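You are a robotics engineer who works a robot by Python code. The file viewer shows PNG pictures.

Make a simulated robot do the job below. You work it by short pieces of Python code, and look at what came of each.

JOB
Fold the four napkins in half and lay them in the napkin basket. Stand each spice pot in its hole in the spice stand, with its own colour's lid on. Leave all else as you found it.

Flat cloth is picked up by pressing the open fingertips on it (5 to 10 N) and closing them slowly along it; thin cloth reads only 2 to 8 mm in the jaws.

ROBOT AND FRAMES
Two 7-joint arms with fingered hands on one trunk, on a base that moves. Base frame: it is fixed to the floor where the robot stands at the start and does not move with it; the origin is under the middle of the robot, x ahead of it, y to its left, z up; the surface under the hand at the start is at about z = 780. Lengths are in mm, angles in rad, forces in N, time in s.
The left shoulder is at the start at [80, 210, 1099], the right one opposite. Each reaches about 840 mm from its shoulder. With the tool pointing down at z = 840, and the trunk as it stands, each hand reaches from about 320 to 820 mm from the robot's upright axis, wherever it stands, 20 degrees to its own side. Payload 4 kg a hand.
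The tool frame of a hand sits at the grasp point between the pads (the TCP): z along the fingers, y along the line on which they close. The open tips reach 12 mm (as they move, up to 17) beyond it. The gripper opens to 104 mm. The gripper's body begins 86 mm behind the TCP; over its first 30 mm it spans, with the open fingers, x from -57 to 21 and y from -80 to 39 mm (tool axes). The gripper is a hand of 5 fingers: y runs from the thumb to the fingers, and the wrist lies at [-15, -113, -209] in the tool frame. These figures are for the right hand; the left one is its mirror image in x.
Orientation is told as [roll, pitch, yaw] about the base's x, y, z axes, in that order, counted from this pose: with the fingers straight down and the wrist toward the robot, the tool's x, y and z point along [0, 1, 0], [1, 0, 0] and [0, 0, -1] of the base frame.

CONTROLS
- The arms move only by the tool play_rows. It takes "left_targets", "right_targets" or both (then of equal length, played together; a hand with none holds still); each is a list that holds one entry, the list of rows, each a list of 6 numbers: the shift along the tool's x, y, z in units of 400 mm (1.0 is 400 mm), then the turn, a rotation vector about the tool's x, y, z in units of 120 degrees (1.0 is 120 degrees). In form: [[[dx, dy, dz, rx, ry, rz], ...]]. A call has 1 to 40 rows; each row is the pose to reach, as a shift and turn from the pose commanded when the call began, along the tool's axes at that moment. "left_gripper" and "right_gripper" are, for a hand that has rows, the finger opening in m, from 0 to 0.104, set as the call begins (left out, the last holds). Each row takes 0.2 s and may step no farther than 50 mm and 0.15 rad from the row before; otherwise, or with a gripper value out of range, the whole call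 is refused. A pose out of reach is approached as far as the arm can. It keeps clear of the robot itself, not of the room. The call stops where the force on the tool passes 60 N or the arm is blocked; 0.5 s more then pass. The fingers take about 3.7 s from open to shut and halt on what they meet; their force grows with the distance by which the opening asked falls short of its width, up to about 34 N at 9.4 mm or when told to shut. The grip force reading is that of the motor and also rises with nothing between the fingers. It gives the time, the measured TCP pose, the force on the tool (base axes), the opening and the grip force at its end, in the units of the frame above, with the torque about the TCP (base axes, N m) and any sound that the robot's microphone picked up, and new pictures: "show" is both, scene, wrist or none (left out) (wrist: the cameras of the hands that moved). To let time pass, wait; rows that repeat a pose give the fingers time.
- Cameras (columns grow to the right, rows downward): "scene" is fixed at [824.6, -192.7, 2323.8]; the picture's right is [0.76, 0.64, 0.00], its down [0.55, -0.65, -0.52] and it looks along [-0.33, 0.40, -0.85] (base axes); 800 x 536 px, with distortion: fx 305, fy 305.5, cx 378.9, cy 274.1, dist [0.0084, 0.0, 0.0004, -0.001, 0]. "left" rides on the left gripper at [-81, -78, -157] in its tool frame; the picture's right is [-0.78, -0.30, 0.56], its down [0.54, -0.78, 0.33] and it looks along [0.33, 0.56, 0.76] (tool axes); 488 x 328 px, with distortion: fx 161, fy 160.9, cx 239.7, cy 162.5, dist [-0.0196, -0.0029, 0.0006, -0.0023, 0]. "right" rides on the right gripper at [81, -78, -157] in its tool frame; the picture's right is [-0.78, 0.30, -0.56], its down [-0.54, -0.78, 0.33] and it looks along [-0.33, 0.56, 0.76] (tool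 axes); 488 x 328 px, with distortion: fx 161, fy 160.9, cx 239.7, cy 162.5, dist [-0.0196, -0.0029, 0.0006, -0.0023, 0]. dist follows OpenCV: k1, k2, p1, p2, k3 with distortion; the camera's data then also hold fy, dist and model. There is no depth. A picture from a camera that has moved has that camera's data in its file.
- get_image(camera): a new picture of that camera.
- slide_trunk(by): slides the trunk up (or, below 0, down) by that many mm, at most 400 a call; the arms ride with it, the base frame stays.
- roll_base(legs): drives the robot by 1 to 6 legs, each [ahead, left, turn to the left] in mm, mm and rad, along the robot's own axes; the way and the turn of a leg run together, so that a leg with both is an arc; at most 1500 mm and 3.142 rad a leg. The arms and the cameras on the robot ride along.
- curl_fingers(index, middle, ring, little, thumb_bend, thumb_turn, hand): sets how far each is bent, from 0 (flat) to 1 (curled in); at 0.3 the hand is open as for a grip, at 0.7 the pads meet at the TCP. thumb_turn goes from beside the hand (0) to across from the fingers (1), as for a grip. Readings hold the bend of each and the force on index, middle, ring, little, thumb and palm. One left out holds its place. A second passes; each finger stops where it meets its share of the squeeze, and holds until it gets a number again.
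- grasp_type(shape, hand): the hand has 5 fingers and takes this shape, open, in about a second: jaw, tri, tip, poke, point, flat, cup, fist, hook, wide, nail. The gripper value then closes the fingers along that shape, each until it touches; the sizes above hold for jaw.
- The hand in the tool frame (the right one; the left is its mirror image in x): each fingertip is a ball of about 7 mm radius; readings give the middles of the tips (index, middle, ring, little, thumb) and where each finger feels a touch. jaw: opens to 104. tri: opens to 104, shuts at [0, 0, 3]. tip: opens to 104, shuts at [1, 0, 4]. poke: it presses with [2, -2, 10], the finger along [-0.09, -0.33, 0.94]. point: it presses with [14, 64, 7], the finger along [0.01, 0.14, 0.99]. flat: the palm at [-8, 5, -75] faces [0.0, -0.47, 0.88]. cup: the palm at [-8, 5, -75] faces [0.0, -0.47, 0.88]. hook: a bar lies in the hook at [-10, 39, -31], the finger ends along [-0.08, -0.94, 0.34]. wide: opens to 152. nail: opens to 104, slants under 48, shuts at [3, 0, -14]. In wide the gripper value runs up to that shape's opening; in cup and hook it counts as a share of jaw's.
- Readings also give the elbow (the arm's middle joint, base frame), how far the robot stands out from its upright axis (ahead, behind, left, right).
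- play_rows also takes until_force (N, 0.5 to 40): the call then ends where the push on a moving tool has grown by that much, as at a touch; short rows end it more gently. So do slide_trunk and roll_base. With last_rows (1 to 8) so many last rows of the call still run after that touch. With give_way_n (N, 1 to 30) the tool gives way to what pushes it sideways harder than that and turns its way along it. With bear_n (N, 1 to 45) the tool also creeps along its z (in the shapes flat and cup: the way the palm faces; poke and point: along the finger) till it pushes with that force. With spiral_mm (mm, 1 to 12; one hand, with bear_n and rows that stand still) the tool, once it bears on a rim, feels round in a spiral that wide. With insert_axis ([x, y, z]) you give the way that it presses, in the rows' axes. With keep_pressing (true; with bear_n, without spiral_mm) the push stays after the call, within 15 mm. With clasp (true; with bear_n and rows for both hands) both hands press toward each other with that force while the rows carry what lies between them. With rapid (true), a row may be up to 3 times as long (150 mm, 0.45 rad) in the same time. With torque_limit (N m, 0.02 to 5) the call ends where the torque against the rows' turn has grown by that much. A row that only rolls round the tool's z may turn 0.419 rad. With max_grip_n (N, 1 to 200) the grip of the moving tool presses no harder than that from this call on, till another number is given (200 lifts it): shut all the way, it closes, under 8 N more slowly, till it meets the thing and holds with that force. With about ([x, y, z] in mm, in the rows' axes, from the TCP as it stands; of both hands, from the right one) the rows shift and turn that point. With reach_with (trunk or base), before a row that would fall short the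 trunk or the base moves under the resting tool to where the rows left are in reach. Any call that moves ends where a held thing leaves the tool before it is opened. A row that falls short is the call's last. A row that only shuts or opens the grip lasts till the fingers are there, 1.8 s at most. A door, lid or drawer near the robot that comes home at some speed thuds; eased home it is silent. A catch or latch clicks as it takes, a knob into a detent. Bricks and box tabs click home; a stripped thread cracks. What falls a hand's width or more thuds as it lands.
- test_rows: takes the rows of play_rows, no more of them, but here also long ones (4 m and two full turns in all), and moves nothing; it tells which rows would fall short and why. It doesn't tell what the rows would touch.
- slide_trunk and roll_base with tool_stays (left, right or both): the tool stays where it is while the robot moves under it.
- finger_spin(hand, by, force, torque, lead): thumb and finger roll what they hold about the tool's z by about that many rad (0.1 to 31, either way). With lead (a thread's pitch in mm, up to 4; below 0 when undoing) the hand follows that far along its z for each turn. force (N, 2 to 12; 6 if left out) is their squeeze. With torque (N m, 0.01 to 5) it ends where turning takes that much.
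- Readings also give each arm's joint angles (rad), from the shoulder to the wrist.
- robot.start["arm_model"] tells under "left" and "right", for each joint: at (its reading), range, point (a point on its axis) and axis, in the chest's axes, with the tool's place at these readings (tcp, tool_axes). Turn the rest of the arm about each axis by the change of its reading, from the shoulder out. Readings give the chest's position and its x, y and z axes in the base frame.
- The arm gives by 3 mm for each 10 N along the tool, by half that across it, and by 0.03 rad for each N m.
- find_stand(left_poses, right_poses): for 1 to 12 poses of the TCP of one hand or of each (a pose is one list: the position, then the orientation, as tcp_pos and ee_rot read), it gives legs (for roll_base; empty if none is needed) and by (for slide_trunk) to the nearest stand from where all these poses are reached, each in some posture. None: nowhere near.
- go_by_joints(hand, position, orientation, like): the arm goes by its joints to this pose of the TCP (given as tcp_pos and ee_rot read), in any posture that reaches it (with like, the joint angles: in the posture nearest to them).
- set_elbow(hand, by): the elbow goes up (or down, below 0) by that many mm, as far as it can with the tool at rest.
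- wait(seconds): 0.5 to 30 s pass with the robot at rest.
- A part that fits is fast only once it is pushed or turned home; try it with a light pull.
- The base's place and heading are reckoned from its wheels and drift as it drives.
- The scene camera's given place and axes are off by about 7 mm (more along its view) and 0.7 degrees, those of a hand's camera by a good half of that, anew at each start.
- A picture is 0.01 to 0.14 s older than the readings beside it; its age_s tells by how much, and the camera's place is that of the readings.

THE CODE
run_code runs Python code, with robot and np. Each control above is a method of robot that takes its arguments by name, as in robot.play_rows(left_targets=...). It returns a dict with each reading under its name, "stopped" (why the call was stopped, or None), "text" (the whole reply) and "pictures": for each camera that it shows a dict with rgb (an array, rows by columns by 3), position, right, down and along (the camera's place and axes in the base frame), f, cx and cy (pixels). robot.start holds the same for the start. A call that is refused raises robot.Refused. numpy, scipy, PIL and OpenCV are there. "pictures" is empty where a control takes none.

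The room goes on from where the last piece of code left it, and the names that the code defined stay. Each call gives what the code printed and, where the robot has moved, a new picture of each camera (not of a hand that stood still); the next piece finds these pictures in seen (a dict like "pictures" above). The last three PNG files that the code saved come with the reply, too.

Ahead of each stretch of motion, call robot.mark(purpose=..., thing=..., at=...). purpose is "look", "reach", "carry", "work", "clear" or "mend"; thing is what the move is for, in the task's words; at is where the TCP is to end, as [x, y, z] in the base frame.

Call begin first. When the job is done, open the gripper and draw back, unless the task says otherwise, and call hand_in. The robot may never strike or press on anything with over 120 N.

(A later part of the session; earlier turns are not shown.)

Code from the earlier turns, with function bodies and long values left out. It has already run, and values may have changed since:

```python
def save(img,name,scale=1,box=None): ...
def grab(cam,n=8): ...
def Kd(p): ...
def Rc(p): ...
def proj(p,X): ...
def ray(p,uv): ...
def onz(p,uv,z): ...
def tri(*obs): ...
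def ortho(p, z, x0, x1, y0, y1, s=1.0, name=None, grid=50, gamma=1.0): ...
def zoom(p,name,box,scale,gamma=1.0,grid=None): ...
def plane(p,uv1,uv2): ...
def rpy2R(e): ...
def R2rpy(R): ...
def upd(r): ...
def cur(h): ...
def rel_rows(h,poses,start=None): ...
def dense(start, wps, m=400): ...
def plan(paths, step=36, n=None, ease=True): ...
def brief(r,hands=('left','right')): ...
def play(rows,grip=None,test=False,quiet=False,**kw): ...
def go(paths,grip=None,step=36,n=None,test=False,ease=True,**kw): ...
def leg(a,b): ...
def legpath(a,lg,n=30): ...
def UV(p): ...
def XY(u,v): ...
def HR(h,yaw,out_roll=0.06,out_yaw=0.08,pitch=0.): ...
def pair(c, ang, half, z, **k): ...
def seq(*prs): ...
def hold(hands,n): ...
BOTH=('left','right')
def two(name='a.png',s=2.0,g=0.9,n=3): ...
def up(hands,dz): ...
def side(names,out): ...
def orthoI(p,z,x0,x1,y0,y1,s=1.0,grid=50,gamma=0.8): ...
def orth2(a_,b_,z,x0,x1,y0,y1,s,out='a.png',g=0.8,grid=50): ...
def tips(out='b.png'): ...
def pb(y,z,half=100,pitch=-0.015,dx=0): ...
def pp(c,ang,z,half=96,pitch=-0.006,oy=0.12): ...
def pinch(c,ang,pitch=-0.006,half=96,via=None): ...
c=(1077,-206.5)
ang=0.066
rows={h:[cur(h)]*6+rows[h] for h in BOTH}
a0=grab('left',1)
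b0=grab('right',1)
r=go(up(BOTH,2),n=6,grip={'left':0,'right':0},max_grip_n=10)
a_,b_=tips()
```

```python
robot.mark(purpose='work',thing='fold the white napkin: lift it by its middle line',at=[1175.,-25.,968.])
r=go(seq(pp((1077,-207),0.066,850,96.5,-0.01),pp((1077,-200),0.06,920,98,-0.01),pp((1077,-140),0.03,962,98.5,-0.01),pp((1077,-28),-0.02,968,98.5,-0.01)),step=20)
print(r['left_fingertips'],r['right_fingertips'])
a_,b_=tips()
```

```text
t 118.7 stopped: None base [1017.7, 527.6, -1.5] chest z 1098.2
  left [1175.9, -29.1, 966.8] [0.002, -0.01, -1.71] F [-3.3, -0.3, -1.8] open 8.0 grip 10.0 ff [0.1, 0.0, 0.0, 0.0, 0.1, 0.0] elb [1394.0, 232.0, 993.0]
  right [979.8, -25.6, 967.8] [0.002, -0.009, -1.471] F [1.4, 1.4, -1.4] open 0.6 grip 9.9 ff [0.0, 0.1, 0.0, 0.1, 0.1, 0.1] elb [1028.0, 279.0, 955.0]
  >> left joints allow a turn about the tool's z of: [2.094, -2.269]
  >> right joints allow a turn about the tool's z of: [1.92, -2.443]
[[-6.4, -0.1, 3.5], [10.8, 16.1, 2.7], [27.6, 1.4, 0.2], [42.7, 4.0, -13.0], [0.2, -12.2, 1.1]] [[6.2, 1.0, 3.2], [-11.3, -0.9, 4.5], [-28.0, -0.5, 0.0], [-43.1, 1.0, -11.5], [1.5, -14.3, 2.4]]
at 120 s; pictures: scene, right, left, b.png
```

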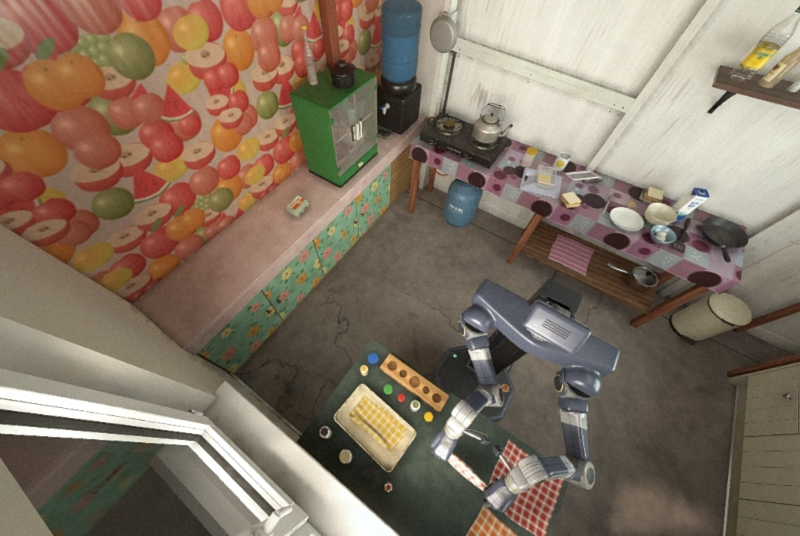

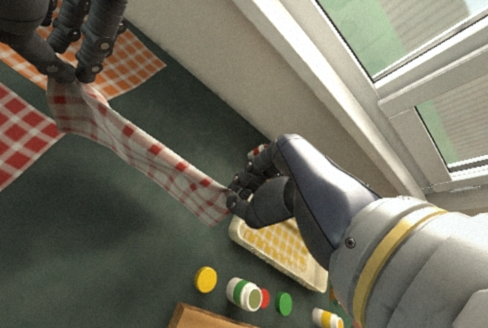

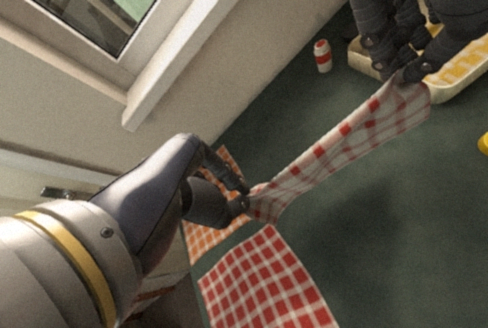

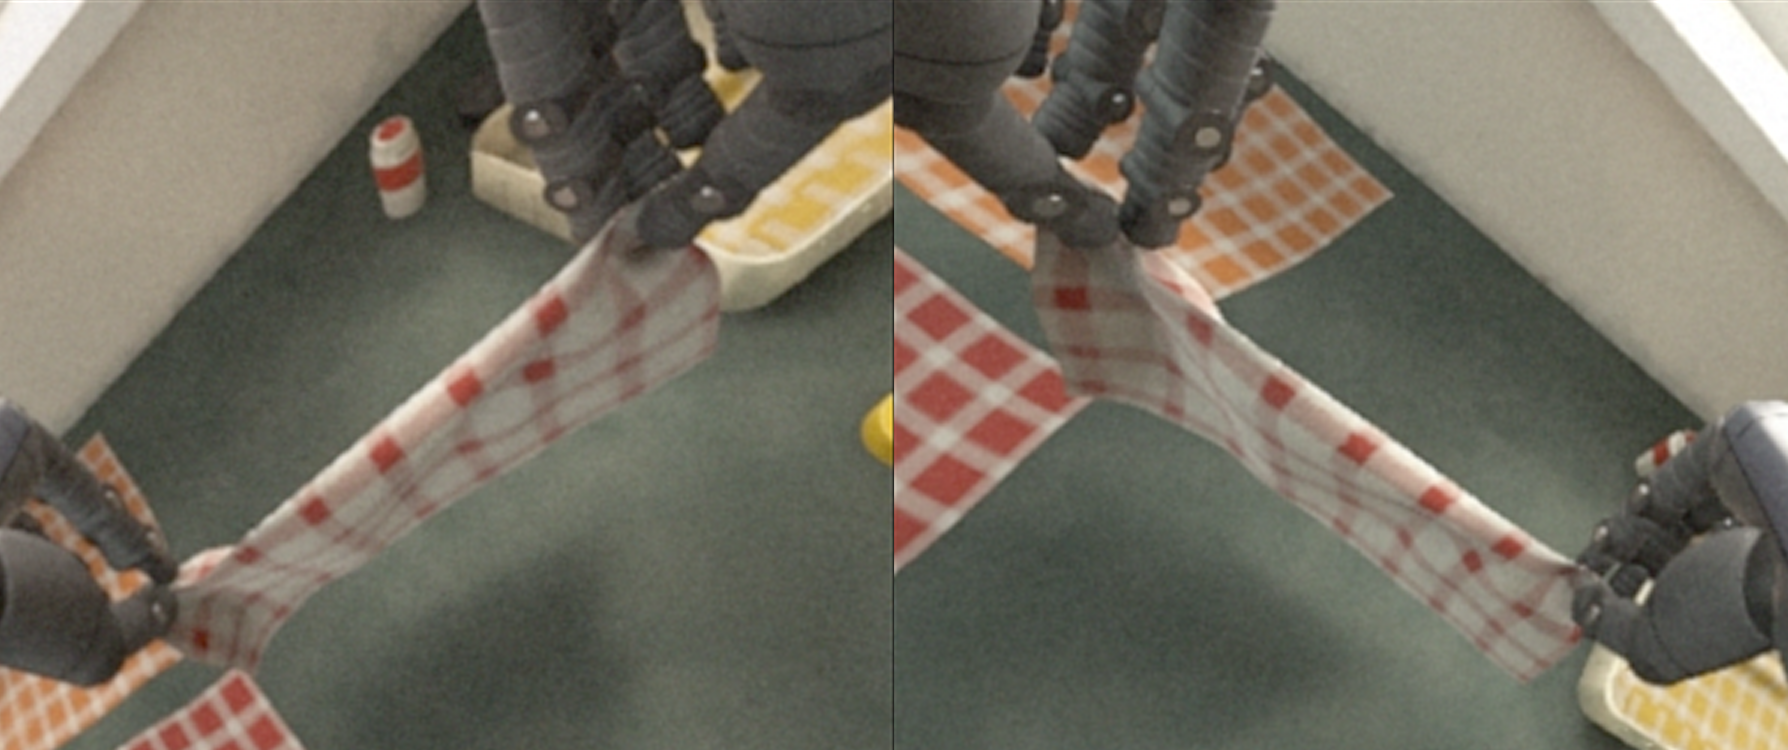

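```python
robot.mark(purpose='carry',thing='white napkin to the napkin basket',at=[812.,-158.,812.])
r=go(seq(pp((1078,-28),-0.02,968,96,-0.01)),n=2,quiet=True)
r=upd(robot.roll_base(legs=[[0,-361,0]])); brief(r)
a_=grab('left',3);b_=grab('right',3)
orth2(a_,b_,824,500,960,-280,120,1.9,'a.png',grid=25)
```

```text
t 123.5 stopped: None base [658.2, 501.7, -1.504] chest z 1098.3
  left [812.9, -56.9, 968.0] [-0.003, -0.014, -1.714] F [-0.5, 0.1, -0.7] open 8.0 grip 10.1 ff [0.0, 0.0, 0.1, 0.1, 0.1, 0.1] elb [1033.0, 204.0, 993.0]
  right [620.6, -52.4, 968.3] [0.002, -0.009, -1.473] F [-0.4, 1.5, -0.3] open 0.6 grip 9.7 ff [0.0, 0.0, 0.0, 0.1, 0.0, 0.1] elb [669.0, 253.0, 956.0]
at 124 s; pictures: scene, right, left, a.png
```

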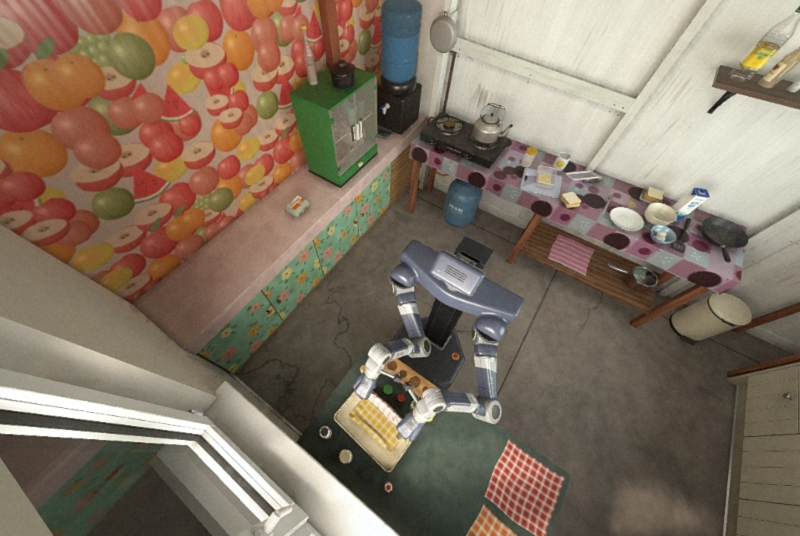

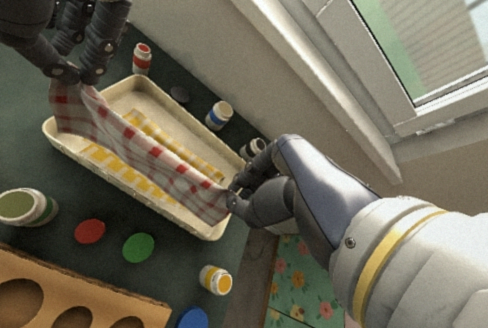

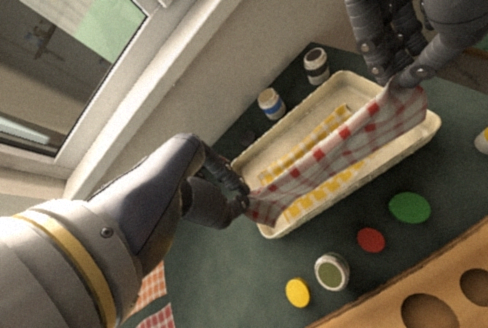

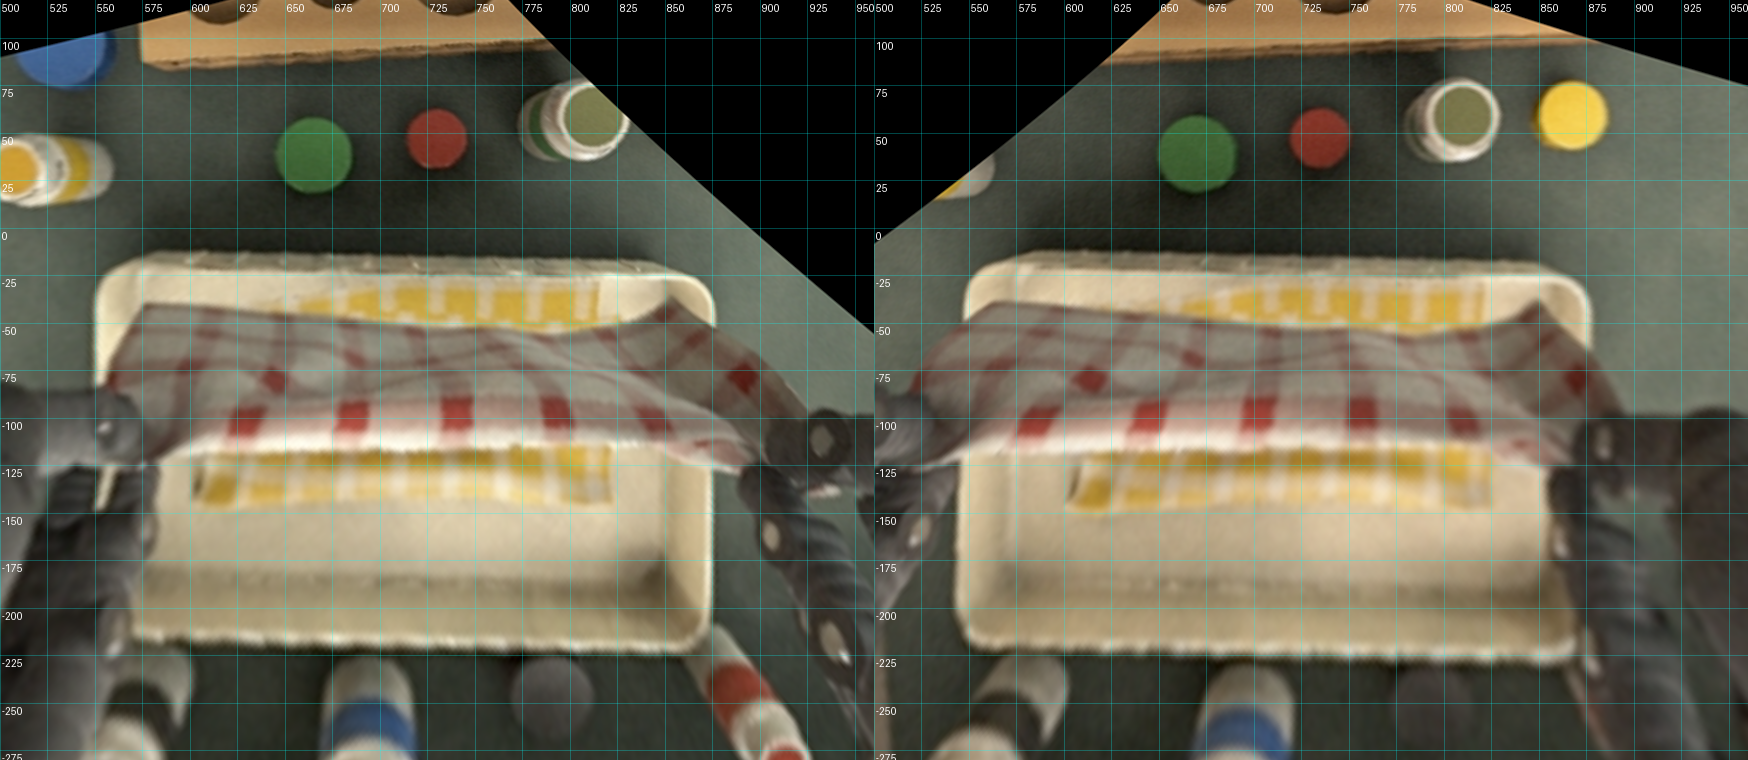

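```python
bx,bang=711,-0.022
def pb(y,z,half=96,pitch=-0.01,dx=0,dang=0): return pair((bx+dx+(y+122)*0.022,y),bang+dang,half,z,out_roll=0.0,out_yaw=0.12,pitch=pitch)
r=go(seq(pb(-48,930),pb(-52,906),pb(-76,889),pb(-108,864,pitch=0.03),pb(-126,840,pitch=0.06)),step=14)
a_=grab('left',3);b_=grab('right',3)
orth2(a_,b_,791,550,880,-200,0,2.8,'a.png',g=0.7,grid=25)
```

```text
t 126.8 stopped: None base [658.1, 501.7, -1.504] chest z 1097.4
  left [807.1, -128.0, 840.0] [-0.002, 0.056, -1.714] F [-1.0, 1.7, 0.3] open 8.0 grip 9.8 ff [0.1, 0.0, 0.0, 0.1, 0.0, 0.1] elb [1002.0, 203.0, 956.0]
  right [615.3, -124.0, 840.4] [0.003, 0.058, -1.473] F [0.5, 1.2, -0.7] open 0.6 grip 10.0 ff [0.0, 0.0, 0.0, 0.0, 0.0, 0.0] elb [636.0, 243.0, 923.0]
  >> left joints allow a turn about the tool's z of: [1.396, -1.745]
  >> right joints allow a turn about the tool's z of: [1.571, -1.745]
at 127 s; pictures: scene, right, left, a.png
```

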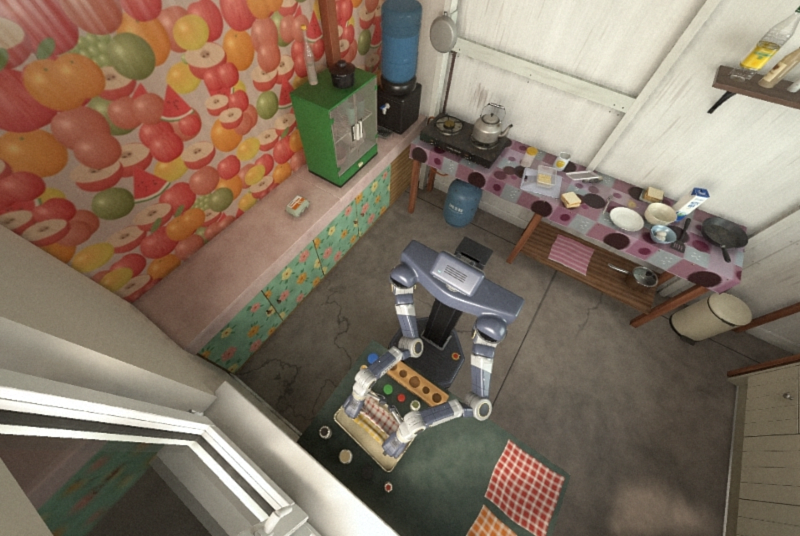

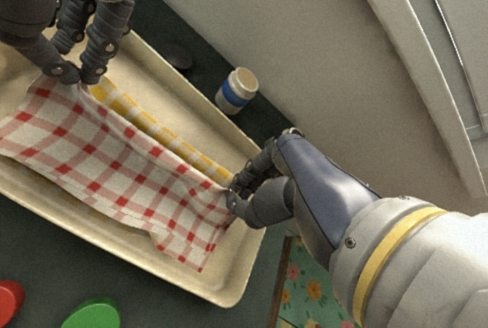

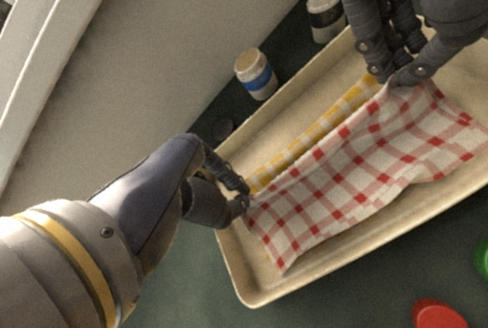

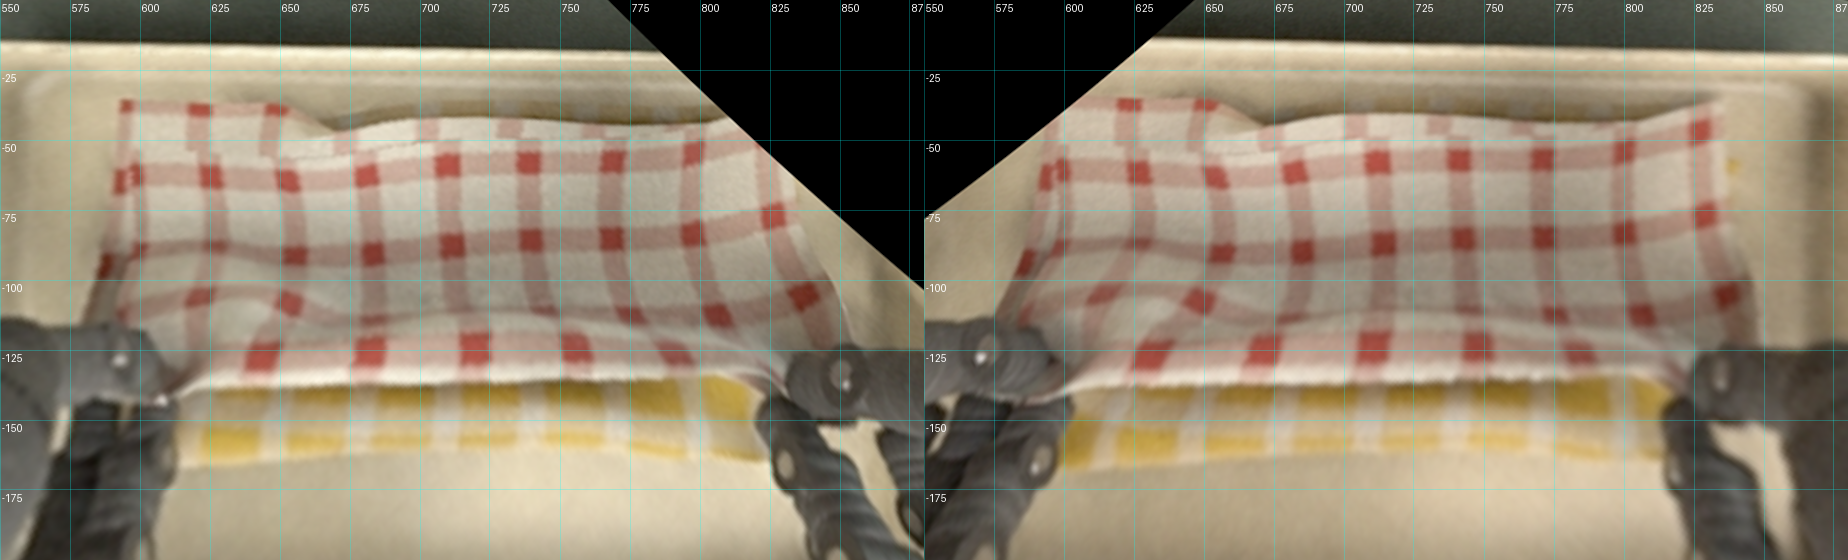

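```python
a_=grab('left',8);b_=grab('right',8)
zoom(a_,'a.png',(230,60,488,300),6,0.7);zoom(b_,'b.png',(0,60,258,300),6,0.7)
```

```text
at 127 s; pictures: a.png, b.png
```

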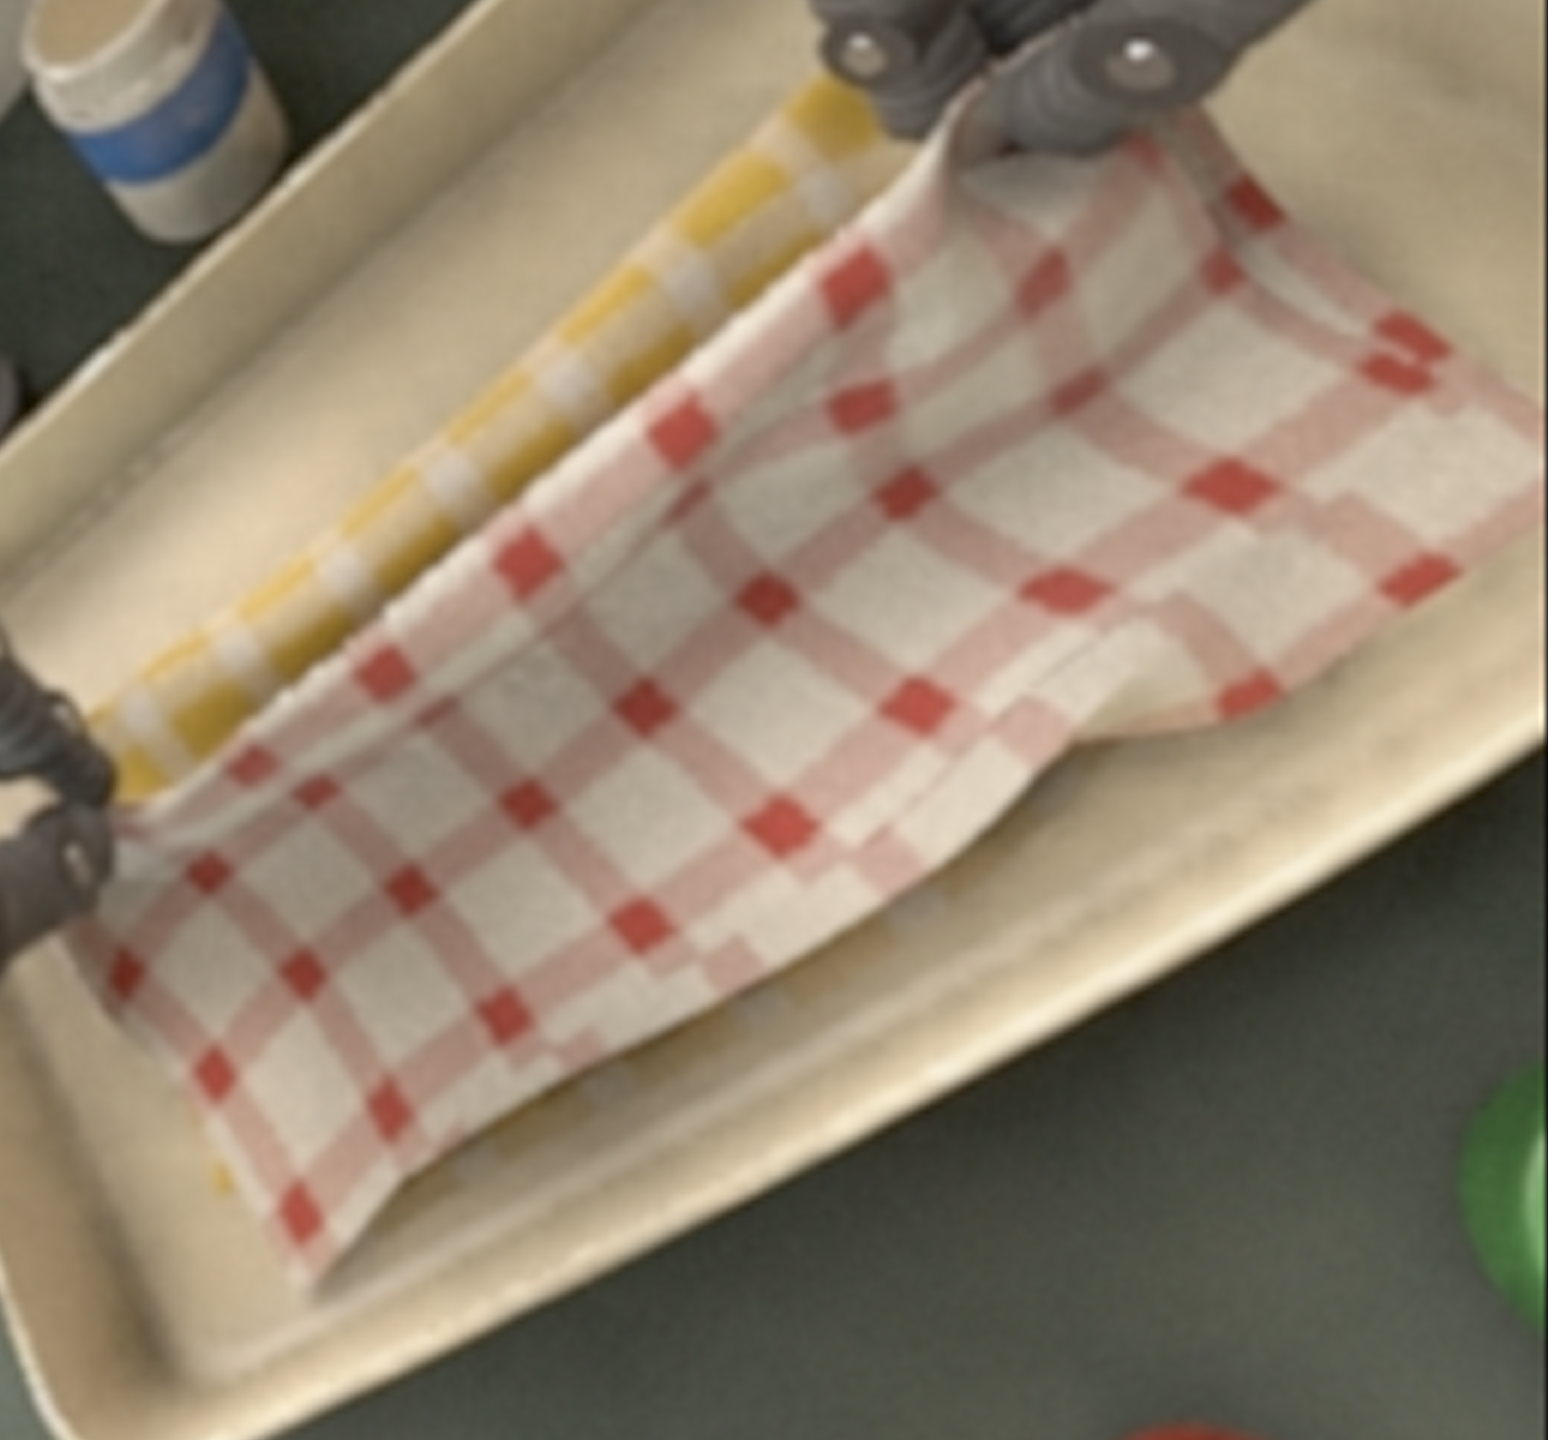

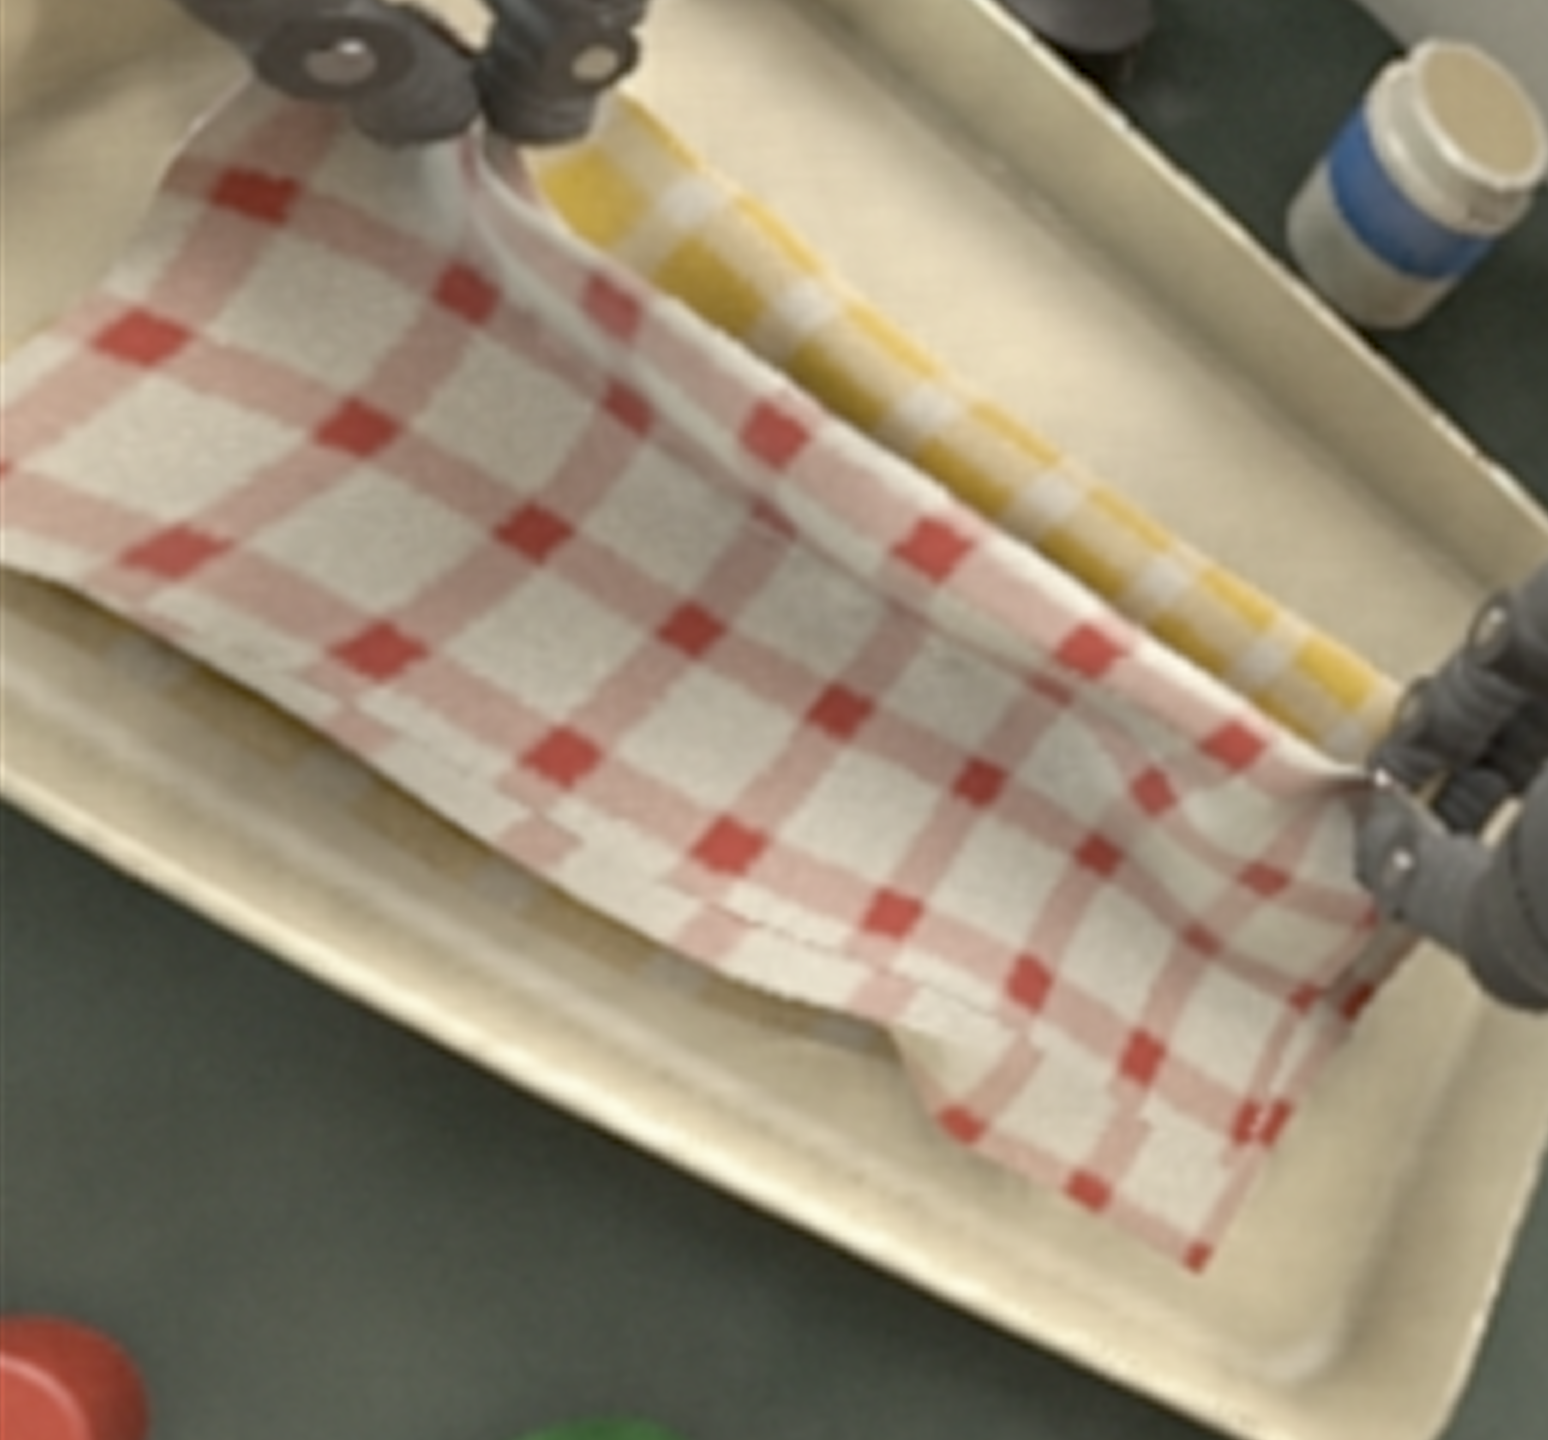

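```python
robot.mark(purpose='mend',thing='lay the white napkin again, its hem was tucked under',at=[807.,-128.,840.])
r=go(seq(pb(-100,885),pb(-70,925),pb(-44,938),pb(-36,928),pb(-42,916),pb(-68,906),pb(-66,889),pb(-88,868)),step=15)
a_=grab('left',3);b_=grab('right',3)
orth2(a_,b_,791,550,880,-200,0,2.8,'a.png',g=0.7,grid=25)
side([zoom(a_,None,(230,60,488,300),3.6,0.7),zoom(b_,None,(0,60,258,300),3.6,0.7)],'b.png')
```

```text
t 130.9 stopped: None base [658.1, 501.7, -1.504] chest z 1097.9
  left [807.4, -90.1, 868.0] [0.0, -0.004, -1.714] F [-2.4, 0.9, -0.4] open 8.0 grip 9.8 ff [0.0, 0.0, 0.1, 0.0, 0.1, 0.0] elb [1020.0, 222.0, 945.0]
  right [615.8, -85.3, 867.6] [-0.002, -0.009, -1.475] F [-0.5, 0.8, -0.5] open 0.7 grip 9.8 ff [0.1, 0.0, 0.0, 0.0, 0.1, 0.0] elb [644.0, 273.0, 907.0]
  >> left joints allow a turn about the tool's z of: [1.92, -2.269]
  >> right joints allow a turn about the tool's z of: [2.094, -2.269]
at 131 s; pictures: scene, right, left, a.png, b.png
```

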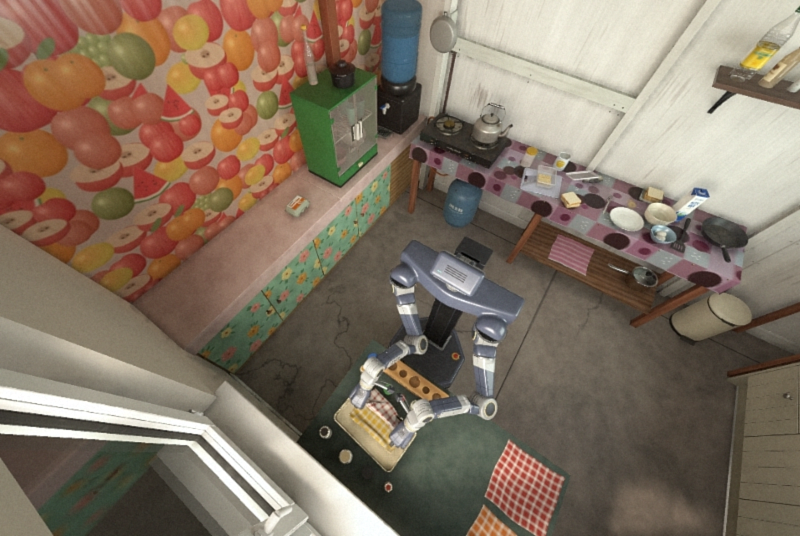

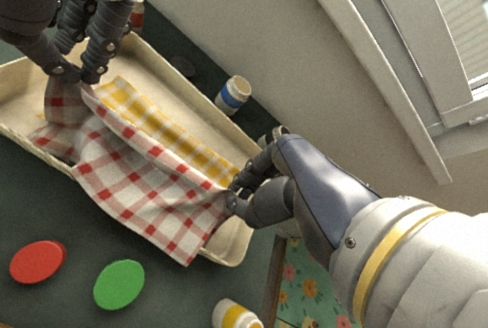

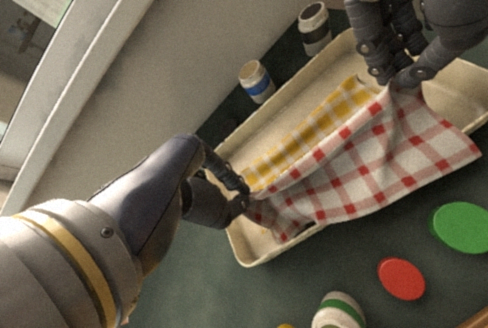

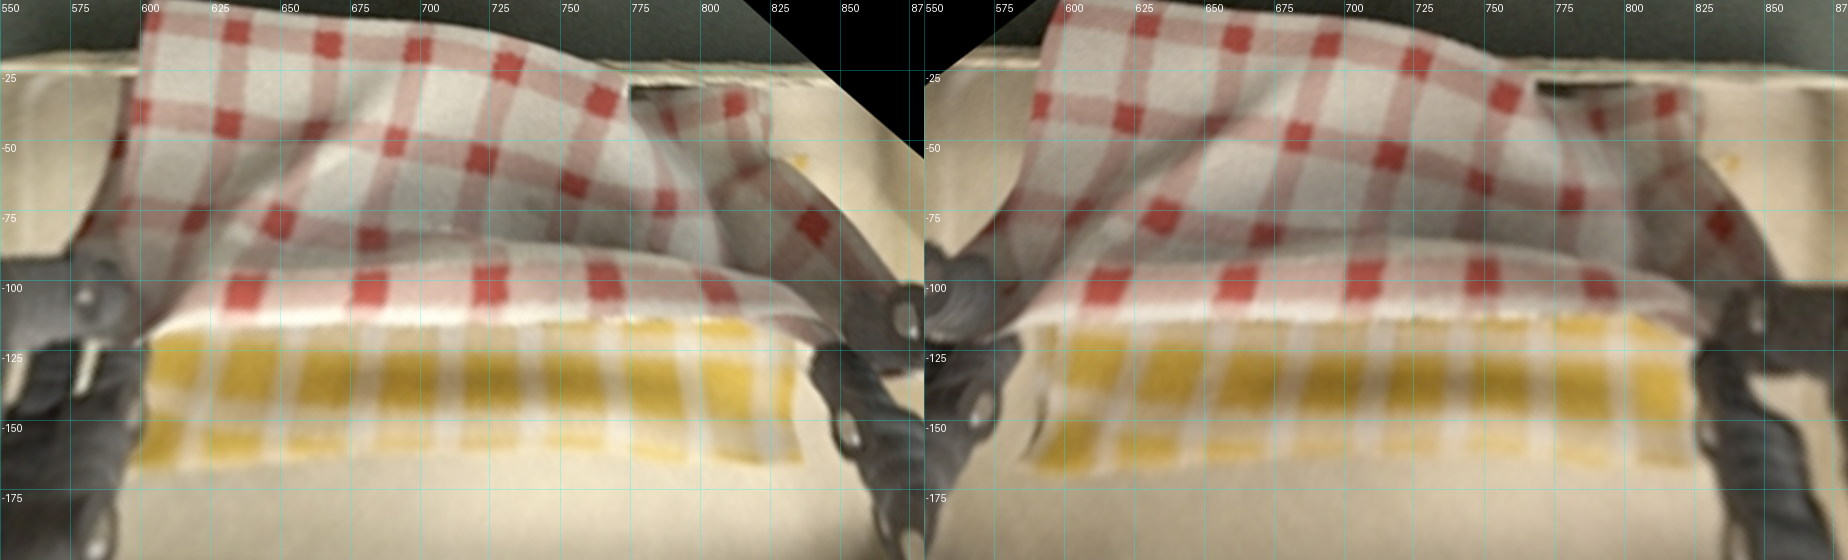

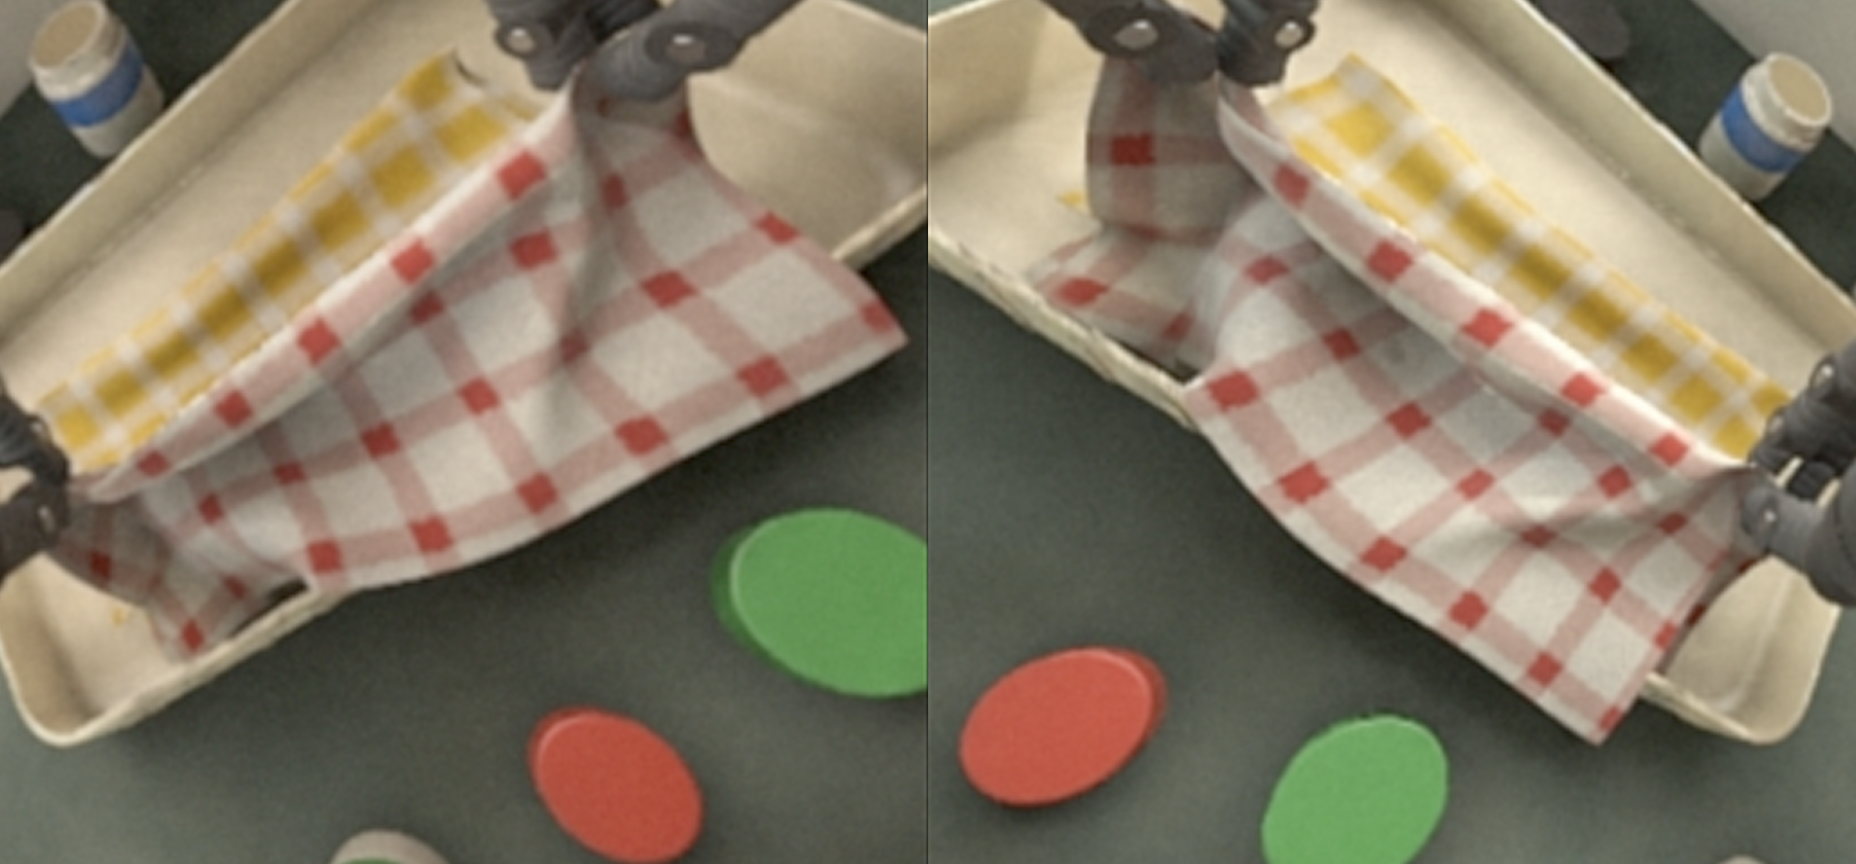

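```python
robot.mark(purpose='carry',thing='white napkin into the napkin basket',at=[807.,-150.,812.])
r=go(seq(pb(-115,860,pitch=0.02),pb(-134,846,pitch=0.05)),step=10)
a_=grab('left',3);b_=grab('right',3)
orth2(a_,b_,791,550,880,-200,0,2.8,'a.png',g=0.7,grid=25)
side([zoom(a_,None,(230,60,488,300),3.6,0.7),zoom(b_,None,(0,60,258,300),3.6,0.7)],'b.png')
```

```text
t 133.0 stopped: None base [658.1, 501.7, -1.504] chest z 1097.7
  left [806.7, -136.8, 846.7] [0.004, 0.042, -1.714] F [-1.5, 0.7, -0.4] open 8.0 grip 10.1 ff [0.0, 0.0, 0.1, 0.1, 0.0, 0.1] elb [1000.0, 198.0, 963.0]
  right [614.7, -132.3, 846.0] [-0.002, 0.047, -1.473] F [0.6, 0.8, 0.6] open 0.6 grip 10.4 ff [0.1, 0.1, 0.0, 0.0, 0.1, 0.0] elb [634.0, 238.0, 927.0]
  >> left joints allow a turn about the tool's z of: [1.396, -1.745]
  >> right joints allow a turn about the tool's z of: [1.571, -1.745]
at 133 s; pictures: scene, right, left, a.png, b.png
```

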